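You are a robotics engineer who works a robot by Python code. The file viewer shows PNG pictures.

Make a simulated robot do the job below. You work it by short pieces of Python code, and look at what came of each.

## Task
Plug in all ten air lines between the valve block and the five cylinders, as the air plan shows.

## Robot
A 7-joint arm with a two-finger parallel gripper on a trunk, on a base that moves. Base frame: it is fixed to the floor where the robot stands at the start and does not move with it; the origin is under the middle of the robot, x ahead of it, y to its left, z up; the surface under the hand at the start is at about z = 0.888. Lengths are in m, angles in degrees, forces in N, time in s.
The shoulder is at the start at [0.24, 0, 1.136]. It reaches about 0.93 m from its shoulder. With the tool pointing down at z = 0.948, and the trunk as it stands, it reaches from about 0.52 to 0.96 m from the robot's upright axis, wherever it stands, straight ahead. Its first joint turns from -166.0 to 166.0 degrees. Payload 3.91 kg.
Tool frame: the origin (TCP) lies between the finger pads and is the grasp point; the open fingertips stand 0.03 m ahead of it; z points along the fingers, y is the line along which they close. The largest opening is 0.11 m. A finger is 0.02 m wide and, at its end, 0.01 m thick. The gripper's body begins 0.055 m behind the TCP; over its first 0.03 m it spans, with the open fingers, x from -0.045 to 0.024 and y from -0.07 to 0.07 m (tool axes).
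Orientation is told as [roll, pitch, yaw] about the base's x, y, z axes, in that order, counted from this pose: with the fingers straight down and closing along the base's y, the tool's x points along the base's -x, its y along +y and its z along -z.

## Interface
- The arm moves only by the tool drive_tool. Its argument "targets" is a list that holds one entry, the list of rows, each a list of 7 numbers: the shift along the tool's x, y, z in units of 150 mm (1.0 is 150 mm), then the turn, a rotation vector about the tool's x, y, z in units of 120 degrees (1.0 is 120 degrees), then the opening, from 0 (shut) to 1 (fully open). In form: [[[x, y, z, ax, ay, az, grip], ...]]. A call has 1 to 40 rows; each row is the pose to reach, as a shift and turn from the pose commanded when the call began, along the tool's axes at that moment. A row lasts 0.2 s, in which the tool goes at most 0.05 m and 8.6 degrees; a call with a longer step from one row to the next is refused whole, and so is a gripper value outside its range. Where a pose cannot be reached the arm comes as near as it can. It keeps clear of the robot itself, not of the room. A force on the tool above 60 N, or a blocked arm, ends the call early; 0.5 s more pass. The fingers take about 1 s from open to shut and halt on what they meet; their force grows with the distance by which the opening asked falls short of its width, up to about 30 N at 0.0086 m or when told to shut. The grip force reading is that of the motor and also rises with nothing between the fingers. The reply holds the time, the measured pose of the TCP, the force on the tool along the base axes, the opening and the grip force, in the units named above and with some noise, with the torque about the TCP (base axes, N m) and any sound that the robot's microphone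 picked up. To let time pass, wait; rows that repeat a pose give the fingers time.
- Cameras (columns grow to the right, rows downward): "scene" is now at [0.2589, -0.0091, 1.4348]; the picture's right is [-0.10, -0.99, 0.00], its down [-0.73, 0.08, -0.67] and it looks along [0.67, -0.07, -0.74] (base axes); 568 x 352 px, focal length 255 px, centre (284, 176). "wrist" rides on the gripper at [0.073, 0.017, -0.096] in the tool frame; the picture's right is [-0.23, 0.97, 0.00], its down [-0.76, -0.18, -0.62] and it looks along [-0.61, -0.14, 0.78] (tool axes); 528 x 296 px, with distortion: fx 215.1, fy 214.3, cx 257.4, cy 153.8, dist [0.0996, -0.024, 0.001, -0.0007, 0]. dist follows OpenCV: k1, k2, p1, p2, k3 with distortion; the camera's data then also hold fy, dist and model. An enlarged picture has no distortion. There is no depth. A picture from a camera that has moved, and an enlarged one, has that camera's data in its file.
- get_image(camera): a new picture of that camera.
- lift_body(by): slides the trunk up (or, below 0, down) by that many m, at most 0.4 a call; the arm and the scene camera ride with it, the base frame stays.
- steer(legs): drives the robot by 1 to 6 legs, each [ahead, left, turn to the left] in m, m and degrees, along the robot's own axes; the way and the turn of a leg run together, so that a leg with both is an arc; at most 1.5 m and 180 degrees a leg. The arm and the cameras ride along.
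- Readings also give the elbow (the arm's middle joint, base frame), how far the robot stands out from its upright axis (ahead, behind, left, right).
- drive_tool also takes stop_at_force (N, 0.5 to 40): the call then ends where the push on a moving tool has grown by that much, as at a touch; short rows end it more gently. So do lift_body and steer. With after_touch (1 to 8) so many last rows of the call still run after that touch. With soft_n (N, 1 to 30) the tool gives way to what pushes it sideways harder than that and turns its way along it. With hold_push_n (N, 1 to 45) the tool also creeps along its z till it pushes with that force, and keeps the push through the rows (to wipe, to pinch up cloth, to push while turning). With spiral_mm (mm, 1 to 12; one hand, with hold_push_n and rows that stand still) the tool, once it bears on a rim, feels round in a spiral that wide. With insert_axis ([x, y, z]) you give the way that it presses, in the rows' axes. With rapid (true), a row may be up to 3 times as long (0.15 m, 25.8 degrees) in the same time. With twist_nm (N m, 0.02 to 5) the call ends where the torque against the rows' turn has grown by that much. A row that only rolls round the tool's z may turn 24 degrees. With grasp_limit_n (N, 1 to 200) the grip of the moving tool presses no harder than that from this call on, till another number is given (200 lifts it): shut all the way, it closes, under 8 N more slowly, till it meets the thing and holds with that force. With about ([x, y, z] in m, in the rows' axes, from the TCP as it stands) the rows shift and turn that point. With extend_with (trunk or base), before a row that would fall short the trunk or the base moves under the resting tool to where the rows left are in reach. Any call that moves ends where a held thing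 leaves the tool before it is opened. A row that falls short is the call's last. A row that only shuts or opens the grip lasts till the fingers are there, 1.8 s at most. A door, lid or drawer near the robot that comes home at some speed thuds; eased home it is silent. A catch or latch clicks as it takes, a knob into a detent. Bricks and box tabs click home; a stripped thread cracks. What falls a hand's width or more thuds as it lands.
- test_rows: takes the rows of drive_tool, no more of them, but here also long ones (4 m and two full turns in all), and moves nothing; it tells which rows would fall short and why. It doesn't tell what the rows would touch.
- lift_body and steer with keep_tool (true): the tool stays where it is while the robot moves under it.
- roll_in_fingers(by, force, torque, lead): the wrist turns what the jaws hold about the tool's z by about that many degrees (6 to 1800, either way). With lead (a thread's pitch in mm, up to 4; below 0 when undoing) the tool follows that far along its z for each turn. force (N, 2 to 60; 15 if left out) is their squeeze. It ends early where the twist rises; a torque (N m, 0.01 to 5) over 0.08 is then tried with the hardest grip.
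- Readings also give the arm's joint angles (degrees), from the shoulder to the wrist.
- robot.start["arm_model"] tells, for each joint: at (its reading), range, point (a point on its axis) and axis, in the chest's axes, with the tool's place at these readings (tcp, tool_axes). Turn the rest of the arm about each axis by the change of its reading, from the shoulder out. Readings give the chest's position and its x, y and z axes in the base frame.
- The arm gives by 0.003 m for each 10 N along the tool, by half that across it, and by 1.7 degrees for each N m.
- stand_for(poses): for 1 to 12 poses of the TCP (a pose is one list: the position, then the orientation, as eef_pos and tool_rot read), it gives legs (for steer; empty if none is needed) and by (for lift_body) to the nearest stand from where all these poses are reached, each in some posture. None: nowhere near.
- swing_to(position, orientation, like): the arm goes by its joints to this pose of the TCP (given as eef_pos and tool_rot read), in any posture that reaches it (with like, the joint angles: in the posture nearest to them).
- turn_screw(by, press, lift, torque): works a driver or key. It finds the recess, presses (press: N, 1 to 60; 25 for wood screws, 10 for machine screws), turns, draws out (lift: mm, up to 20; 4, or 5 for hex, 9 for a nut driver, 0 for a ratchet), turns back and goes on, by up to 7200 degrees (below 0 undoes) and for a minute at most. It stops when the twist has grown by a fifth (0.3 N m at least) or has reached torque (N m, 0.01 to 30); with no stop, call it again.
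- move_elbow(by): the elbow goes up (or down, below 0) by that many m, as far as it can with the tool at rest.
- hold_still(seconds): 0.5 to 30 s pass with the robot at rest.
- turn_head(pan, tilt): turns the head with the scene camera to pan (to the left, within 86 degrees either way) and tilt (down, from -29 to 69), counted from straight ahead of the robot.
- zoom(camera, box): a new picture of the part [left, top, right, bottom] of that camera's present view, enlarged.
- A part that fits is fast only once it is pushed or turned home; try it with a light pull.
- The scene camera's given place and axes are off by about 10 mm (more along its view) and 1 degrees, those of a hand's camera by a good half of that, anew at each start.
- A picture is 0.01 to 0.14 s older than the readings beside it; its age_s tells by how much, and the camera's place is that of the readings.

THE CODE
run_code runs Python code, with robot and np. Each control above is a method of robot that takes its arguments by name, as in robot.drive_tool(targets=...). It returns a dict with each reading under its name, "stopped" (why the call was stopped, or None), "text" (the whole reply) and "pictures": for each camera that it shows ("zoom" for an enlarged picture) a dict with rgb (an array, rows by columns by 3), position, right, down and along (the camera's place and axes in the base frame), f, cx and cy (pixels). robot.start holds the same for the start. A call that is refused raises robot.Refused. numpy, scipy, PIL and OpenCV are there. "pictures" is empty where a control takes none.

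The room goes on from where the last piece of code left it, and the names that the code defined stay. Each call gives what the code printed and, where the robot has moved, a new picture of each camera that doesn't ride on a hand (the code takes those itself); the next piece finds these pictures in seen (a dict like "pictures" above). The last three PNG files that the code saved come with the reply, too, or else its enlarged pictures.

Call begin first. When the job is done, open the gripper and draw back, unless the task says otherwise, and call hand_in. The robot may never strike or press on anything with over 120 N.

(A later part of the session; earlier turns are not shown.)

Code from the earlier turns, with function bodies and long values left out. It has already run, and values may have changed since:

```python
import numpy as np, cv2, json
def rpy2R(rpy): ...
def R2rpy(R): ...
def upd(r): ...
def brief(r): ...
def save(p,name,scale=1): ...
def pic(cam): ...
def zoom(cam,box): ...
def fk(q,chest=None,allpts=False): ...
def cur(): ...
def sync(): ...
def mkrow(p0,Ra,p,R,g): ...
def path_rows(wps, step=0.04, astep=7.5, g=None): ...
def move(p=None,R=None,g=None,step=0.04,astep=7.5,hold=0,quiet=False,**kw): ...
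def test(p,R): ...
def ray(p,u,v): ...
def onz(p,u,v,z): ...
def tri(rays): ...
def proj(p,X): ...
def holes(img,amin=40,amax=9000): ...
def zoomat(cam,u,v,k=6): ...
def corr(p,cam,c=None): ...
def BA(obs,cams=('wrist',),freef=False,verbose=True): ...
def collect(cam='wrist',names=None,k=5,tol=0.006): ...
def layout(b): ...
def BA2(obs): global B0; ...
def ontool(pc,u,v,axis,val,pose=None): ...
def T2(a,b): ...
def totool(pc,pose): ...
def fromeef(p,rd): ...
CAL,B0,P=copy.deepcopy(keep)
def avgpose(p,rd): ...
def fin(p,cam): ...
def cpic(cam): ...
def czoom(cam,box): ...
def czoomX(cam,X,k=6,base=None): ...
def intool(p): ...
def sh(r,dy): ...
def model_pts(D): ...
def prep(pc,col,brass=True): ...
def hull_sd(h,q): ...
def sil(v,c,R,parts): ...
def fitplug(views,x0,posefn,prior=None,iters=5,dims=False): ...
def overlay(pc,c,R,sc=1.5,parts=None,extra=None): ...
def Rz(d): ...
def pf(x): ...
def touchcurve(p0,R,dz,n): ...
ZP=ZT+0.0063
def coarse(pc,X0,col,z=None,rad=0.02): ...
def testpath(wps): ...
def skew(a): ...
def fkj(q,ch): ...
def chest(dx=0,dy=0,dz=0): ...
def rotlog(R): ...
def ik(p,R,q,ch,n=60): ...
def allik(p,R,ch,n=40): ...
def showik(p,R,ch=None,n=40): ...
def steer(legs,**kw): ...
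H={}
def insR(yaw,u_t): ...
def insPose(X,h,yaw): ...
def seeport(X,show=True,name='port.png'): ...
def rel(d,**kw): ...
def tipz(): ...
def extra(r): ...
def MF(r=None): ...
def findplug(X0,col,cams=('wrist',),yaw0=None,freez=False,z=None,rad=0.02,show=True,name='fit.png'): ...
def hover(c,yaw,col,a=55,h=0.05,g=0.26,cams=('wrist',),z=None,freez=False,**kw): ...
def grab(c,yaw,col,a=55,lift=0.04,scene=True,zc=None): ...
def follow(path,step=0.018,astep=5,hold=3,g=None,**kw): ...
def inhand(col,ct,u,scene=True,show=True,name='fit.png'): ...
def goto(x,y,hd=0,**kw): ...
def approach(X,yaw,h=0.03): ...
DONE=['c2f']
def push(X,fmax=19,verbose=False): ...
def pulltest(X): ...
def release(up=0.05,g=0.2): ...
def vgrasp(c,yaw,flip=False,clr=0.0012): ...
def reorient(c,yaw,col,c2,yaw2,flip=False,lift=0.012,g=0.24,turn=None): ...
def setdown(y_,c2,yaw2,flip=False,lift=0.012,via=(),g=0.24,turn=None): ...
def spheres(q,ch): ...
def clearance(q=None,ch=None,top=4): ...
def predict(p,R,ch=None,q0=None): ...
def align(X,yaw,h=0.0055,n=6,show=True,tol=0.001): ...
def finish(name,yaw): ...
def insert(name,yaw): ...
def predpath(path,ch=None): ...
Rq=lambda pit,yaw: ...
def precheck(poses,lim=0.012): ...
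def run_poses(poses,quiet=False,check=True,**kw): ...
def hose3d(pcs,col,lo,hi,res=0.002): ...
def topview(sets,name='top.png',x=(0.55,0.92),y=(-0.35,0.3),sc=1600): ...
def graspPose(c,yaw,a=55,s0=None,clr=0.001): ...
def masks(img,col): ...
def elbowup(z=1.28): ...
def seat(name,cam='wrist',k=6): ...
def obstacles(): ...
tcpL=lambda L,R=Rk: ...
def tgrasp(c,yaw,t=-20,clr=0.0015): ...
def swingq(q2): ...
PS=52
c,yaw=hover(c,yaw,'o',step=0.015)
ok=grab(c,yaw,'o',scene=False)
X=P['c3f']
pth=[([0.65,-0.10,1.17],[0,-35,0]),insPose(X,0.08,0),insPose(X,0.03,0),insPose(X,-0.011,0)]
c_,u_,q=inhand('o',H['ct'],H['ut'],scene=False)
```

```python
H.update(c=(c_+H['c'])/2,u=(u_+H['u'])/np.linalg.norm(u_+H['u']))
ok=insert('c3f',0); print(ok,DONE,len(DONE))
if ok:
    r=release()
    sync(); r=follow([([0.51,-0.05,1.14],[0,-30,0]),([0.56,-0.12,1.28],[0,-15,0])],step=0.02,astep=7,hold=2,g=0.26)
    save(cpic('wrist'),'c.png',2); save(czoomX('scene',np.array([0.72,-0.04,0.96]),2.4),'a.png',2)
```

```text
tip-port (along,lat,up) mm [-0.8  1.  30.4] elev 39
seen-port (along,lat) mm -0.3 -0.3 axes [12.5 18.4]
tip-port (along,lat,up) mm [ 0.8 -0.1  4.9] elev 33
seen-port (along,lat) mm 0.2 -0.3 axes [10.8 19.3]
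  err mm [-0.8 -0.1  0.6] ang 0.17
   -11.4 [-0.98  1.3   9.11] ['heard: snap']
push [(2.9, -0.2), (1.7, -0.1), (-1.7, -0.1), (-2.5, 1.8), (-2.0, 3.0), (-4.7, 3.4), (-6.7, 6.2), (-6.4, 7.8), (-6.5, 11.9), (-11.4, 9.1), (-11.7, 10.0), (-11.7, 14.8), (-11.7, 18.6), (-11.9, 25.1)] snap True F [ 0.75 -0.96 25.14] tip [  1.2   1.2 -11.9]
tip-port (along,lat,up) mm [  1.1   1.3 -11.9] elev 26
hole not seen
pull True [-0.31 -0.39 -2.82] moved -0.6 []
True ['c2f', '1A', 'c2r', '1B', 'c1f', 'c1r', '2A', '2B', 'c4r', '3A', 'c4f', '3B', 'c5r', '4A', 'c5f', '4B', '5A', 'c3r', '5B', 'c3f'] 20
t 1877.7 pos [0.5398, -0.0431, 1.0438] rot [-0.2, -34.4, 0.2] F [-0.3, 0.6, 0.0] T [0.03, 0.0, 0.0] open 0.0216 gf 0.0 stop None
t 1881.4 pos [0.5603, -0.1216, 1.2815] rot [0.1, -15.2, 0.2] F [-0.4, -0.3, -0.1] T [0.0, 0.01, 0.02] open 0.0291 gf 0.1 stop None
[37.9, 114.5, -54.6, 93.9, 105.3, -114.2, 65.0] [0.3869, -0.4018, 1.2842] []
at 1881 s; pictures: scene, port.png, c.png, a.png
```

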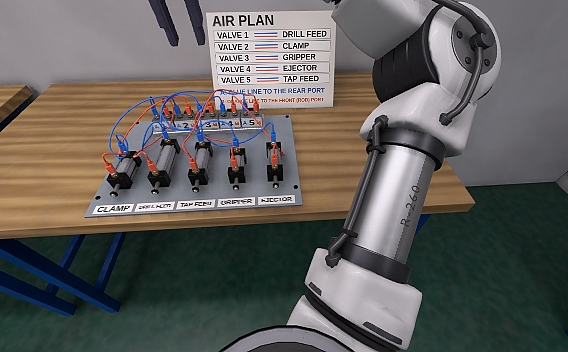

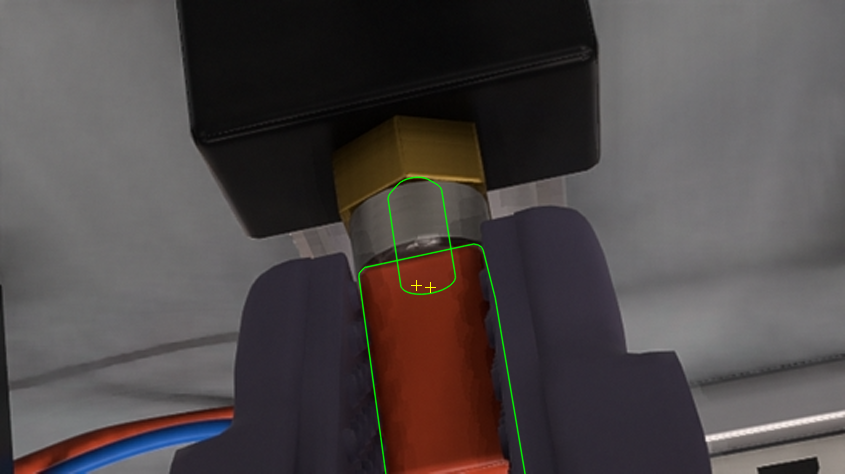

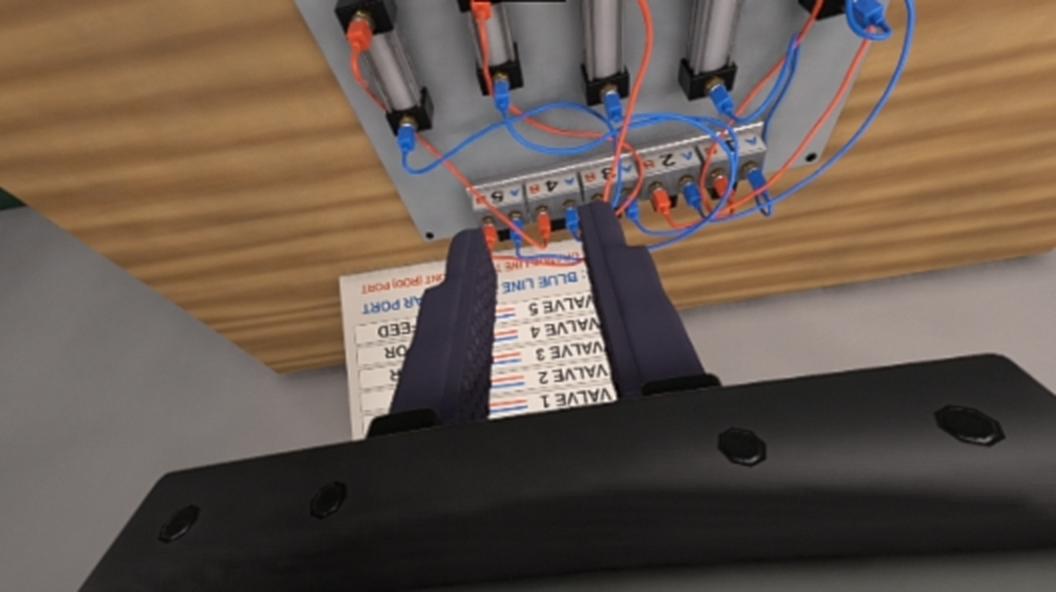

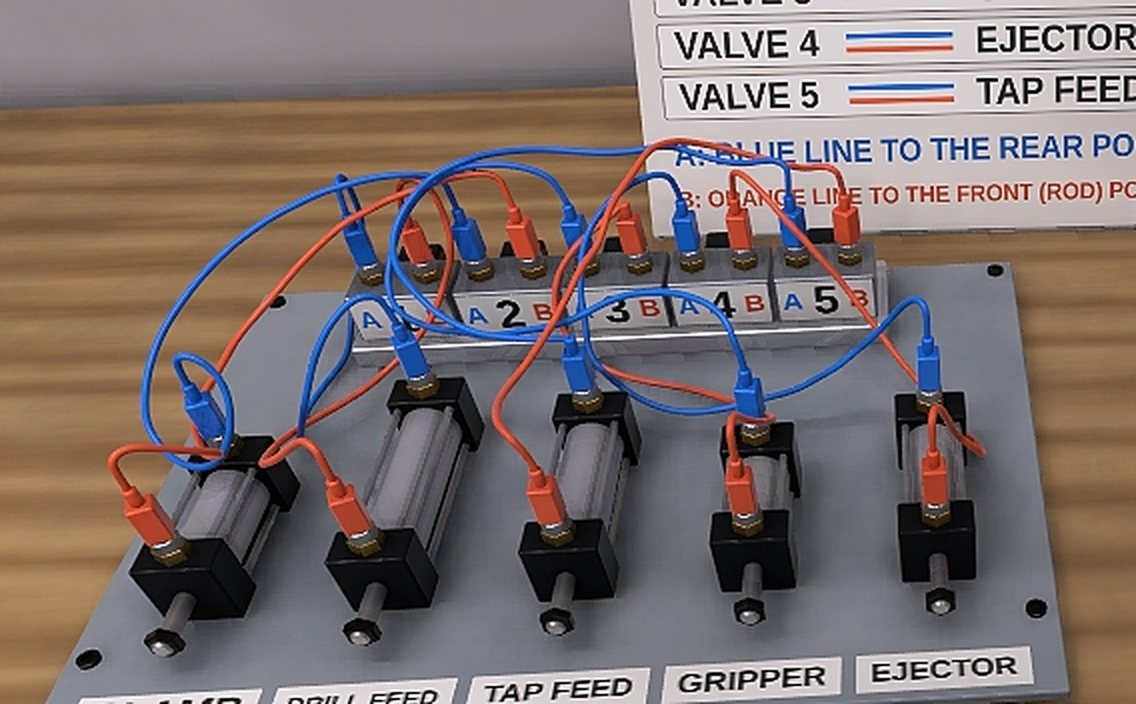

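```python
save(czoomX('scene',np.array([0.98,-0.265,1.02]),3.2),'card.png',1.6)
def mont(names,k=8,w=230,h=260):
    ims=[]
    for n in names:
        z=czoomX('wrist',P[n]+[0,0,0.012],k)['rgb']; hh,ww=z.shape[:2]; cw=int(hh*w/h)
        im=cv2.resize(np.ascontiguousarray(z[::-1,::-1][:,ww//2-cw//2:ww//2+cw//2]),(w,h)); cv2.putText(im,n,(4,20),0,0.7,(255,255,0),2); ims.append(im)
    return np.hstack(ims)
sync(); r=follow([([0.50,-0.02,1.18],[0,-40,0])],step=0.02,astep=6,hold=1)
r=goto(-0.20,-0.12,keep_tool=True); sync()
r=follow([([0.49,0.09,1.07],[0,-52,0])],step=0.015,astep=5,hold=3)
A=np.vstack([mont(['c1f','c2f','c1r','c2r','c3r'],k=4.5),mont(['1A','1B','2A','2B','3A'],k=6)]); save(A,'a.png')
r=follow([([0.49,-0.17,1.07],[0,-52,0])],step=0.02,astep=5,hold=3)
B=np.vstack([mont(['c3f','c4f','c5f','c4r','c5r'],k=4.5),mont(['3B','4A','4B','5A','5B'],k=6)]); save(B,'b.png')
```

```text
t 1883.5 pos [0.5002, -0.0183, 1.1798] rot [0.1, -40.0, -0.3] F [0.8, 0.2, -0.1] T [0.02, 0.04, 0.0] open 0.0291 gf 0.2 stop None
[33.1, 115.9, -63.4, 125.0, 86.1, -99.8, 94.7] [0.3984, -0.3751, 1.2872] []
t 1886.8 pos [0.5005, -0.0184, 1.1791] rot [-0.1, -40.0, 0.0] F [0.0, 0.3, 0.9] T [0.02, -0.02, 0.0] open 0.0291 gf 0.1 stop None
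[-0.1975, -0.124, -0.3] [-0.0574, -0.1234, 1.1178]
t 1889.7 pos [0.4906, 0.0896, 1.0702] rot [0.1, -51.7, 0.0] F [0.3, 0.3, -0.9] T [-0.02, -0.02, 0.06] open 0.0291 gf 0.1 stop None
[30.8, 106.8, -83.2, 130.4, 56.2, -93.8, 100.5] [0.3529, -0.274, 1.2242] []
t 1893.0 pos [0.4897, -0.171, 1.0703] rot [0.2, -51.7, 0.0] F [0.9, 0.9, -0.5] T [0.0, 0.05, 0.02] open 0.0291 gf 0.0 stop None
[81.5, 97.1, -76.2, 142.1, 58.0, -69.8, 69.3] [0.1287, -0.468, 1.1692] []
at 1893 s; pictures: scene, card.png, a.png, b.png
```

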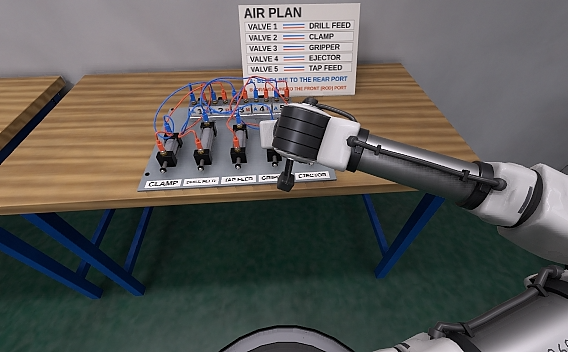

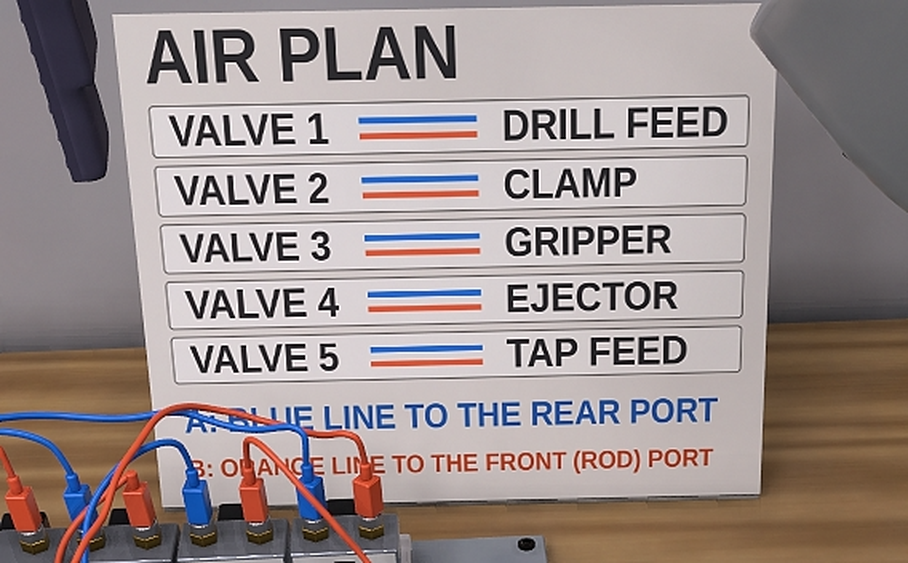

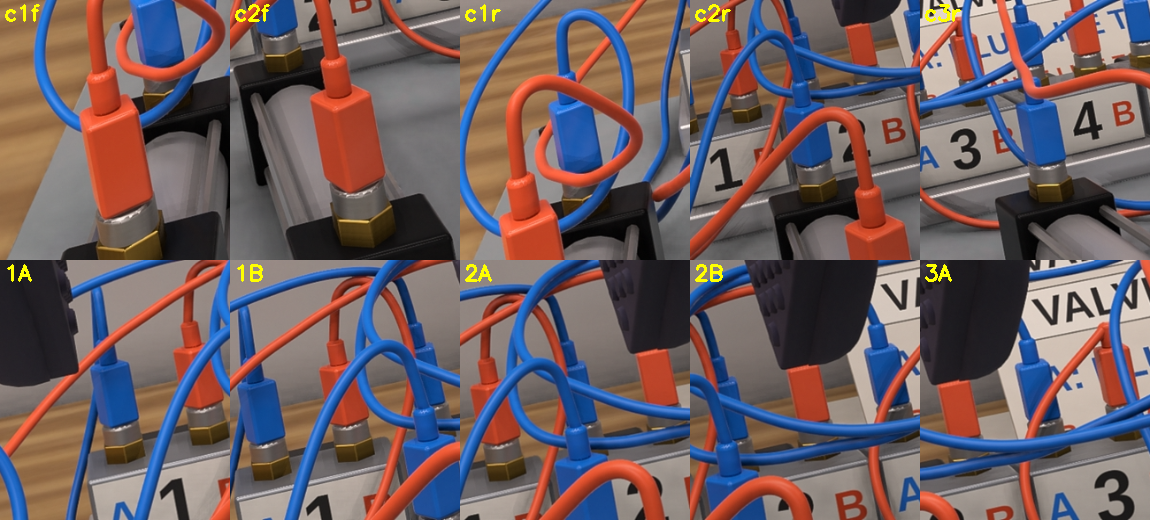

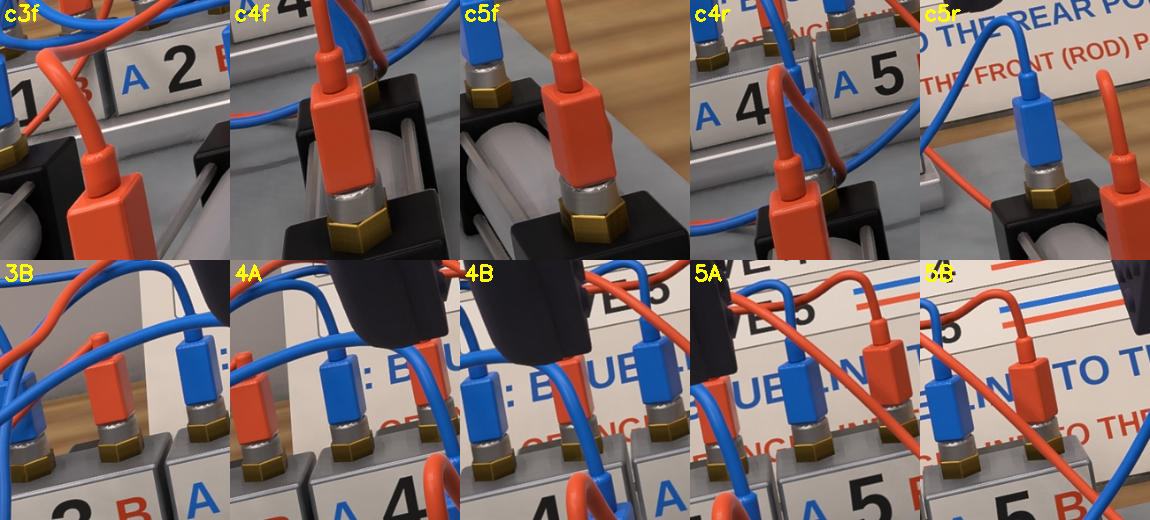

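```python
sync(); r=follow([([0.56,-0.08,1.14],[0,-35,0])],step=0.02,astep=5,hold=3)
A=np.vstack([mont(['c3f','c4r','c1r','c3r','c2r'],k=4.5),mont(['2A','2B','3A','3B','4B'],k=6)]); save(A,'a.png')
save(czoomX('wrist',np.array([0.78,-0.05,0.98]),3)['rgb'][::-1,::-1].copy(),'b.png',2)
sync(); r=follow([([0.56,-0.30,1.24],[0,-25,10])],step=0.02,astep=5,hold=2)
r=goto(0.02,-0.10,keep_tool=True) if False else None
save(czoomX('scene',np.array([0.79,-0.045,0.98]),5.5),'c.png',2)
```

```text
t 1895.1 pos [0.56, -0.0786, 1.1395] rot [0.2, -35.1, -0.3] F [0.2, 1.0, 0.4] T [0.02, 0.0, 0.0] open 0.0291 gf 0.0 stop None
[55.7, 108.6, -71.2, 115.4, 83.5, -82.2, 64.4] [0.2592, -0.3831, 1.2423] []
t 1898.4 pos [0.5596, -0.3005, 1.2404] rot [-0.3, -25.1, 10.1] F [0.0, -0.1, 0.7] T [0.04, -0.02, 0.01] open 0.0291 gf 0.1 stop None
[69.8, 106.8, -59.4, 88.9, 100.8, -95.6, 15.9] [0.1883, -0.4324, 1.2372] []
at 1898 s; pictures: scene, a.png, b.png, c.png
```

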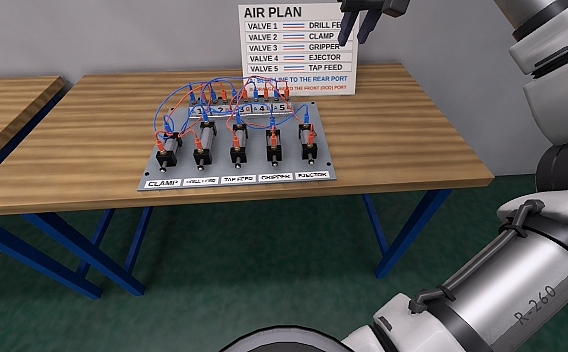

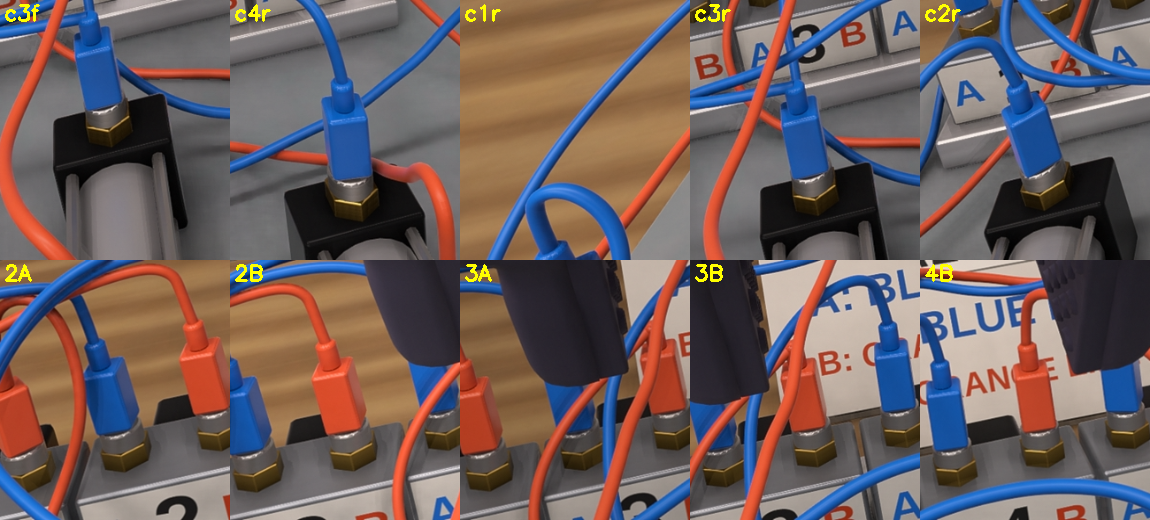

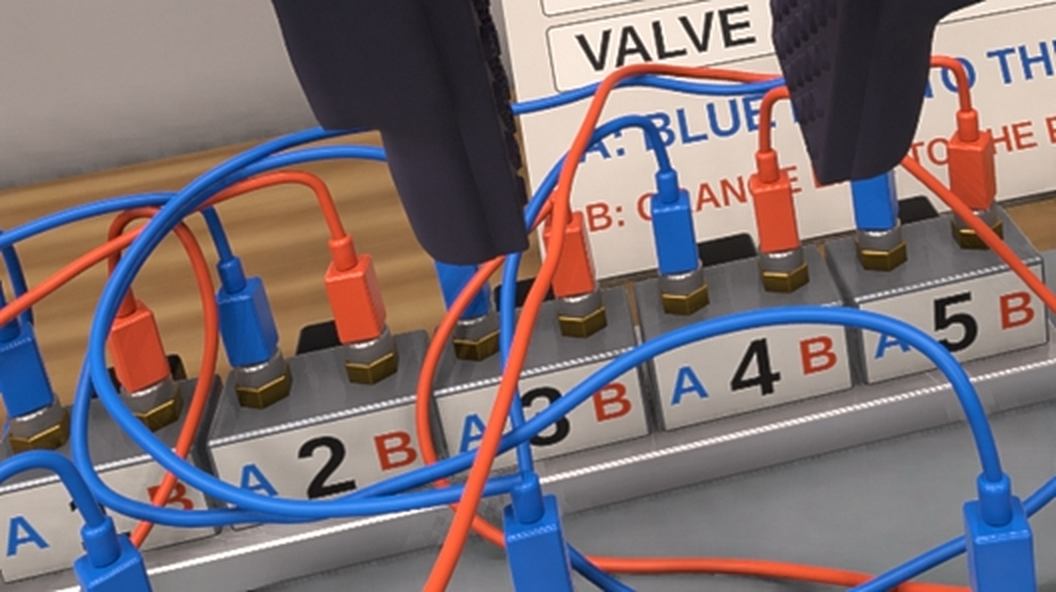

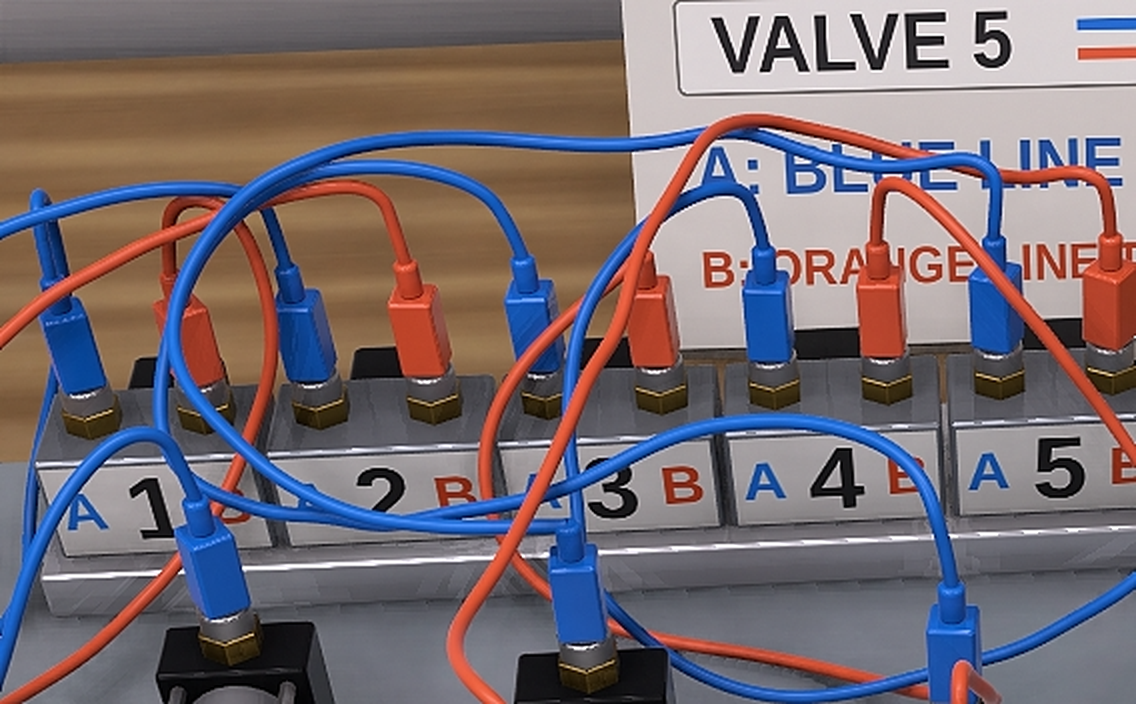

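```python
sync(); r=follow([([0.50,-0.36,1.26],[0,-25,10])],step=0.02,astep=5,hold=3,g=1.0)
r=goto(-0.26,-0.10); r=upd(robot.hold_still(seconds=5)); sync(); brief(r)
ims=[]
for n in ['c1f','c1r','c2f','c3f','c4f']:
    z=czoomX('scene',P[n]+[0,0,0.012],12)['rgb']; hh,ww=z.shape[:2]; cw=int(hh*230/260)
    im=cv2.resize(np.ascontiguousarray(z[:,ww//2-cw//2:ww//2+cw//2]),(230,260)); cv2.putText(im,n,(4,20),0,0.7,(255,255,0),2); ims.append(im)
save(np.hstack(ims),'a.png')
save(czoomX('scene',np.array([0.76,-0.08,0.98]),2.2),'b.png',2)
```

```text
t 1900.1 pos [0.4998, -0.359, 1.2594] rot [0.2, -25.1, 9.8] F [-0.1, -0.5, 0.0] T [-0.01, 0.02, 0.0] open 0.1099 gf 0.1 stop None
[79.2, 104.9, -53.6, 90.8, 103.8, -100.0, 10.4] [0.1347, -0.456, 1.2321] []
t 1901.4 pos [0.4403, -0.3323, 1.2608] rot [0.3, -25.2, 10.3] F [0.4, 0.3, 0.2] T [-0.01, 0.01, 0.0] open 0.1099 gf 0.0 stop None
[-0.2595, -0.0976, 0.2] [-0.1189, -0.0977, 1.1174]
t 1906.4 pos [0.44, -0.332, 1.2598] rot [0.2, -25.1, 10.3] F [0.3, 0.8, 0.0] T [-0.01, 0.0, -0.01] open 0.1099 gf 0.1 stop None
at 1906 s; pictures: scene, a.png, b.png
```

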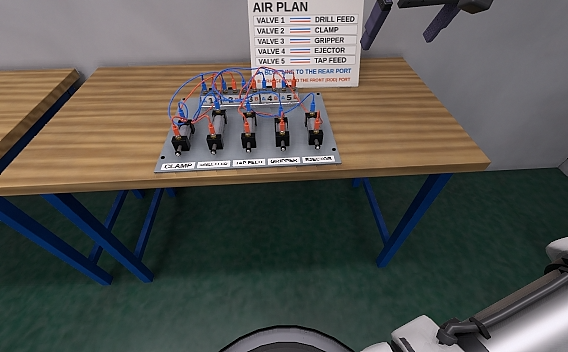

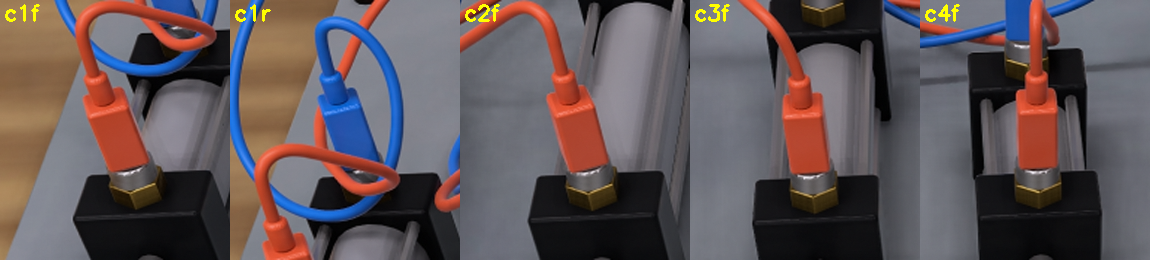

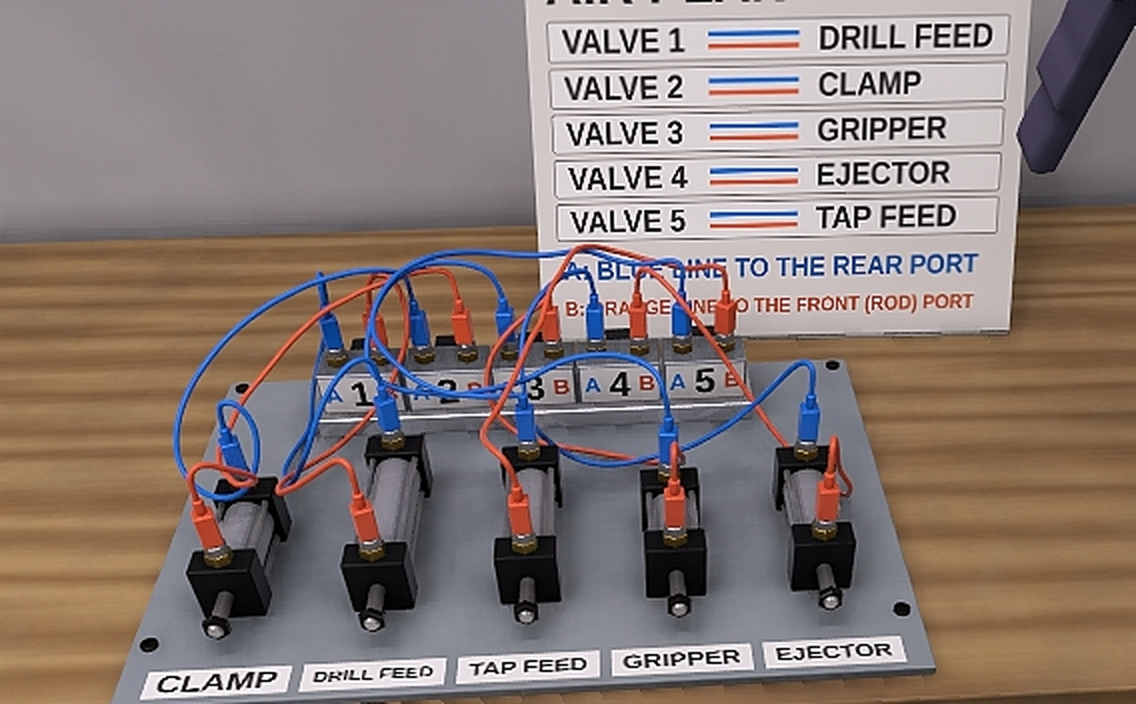

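Request:
hand_in()

```text
Handed in.
```

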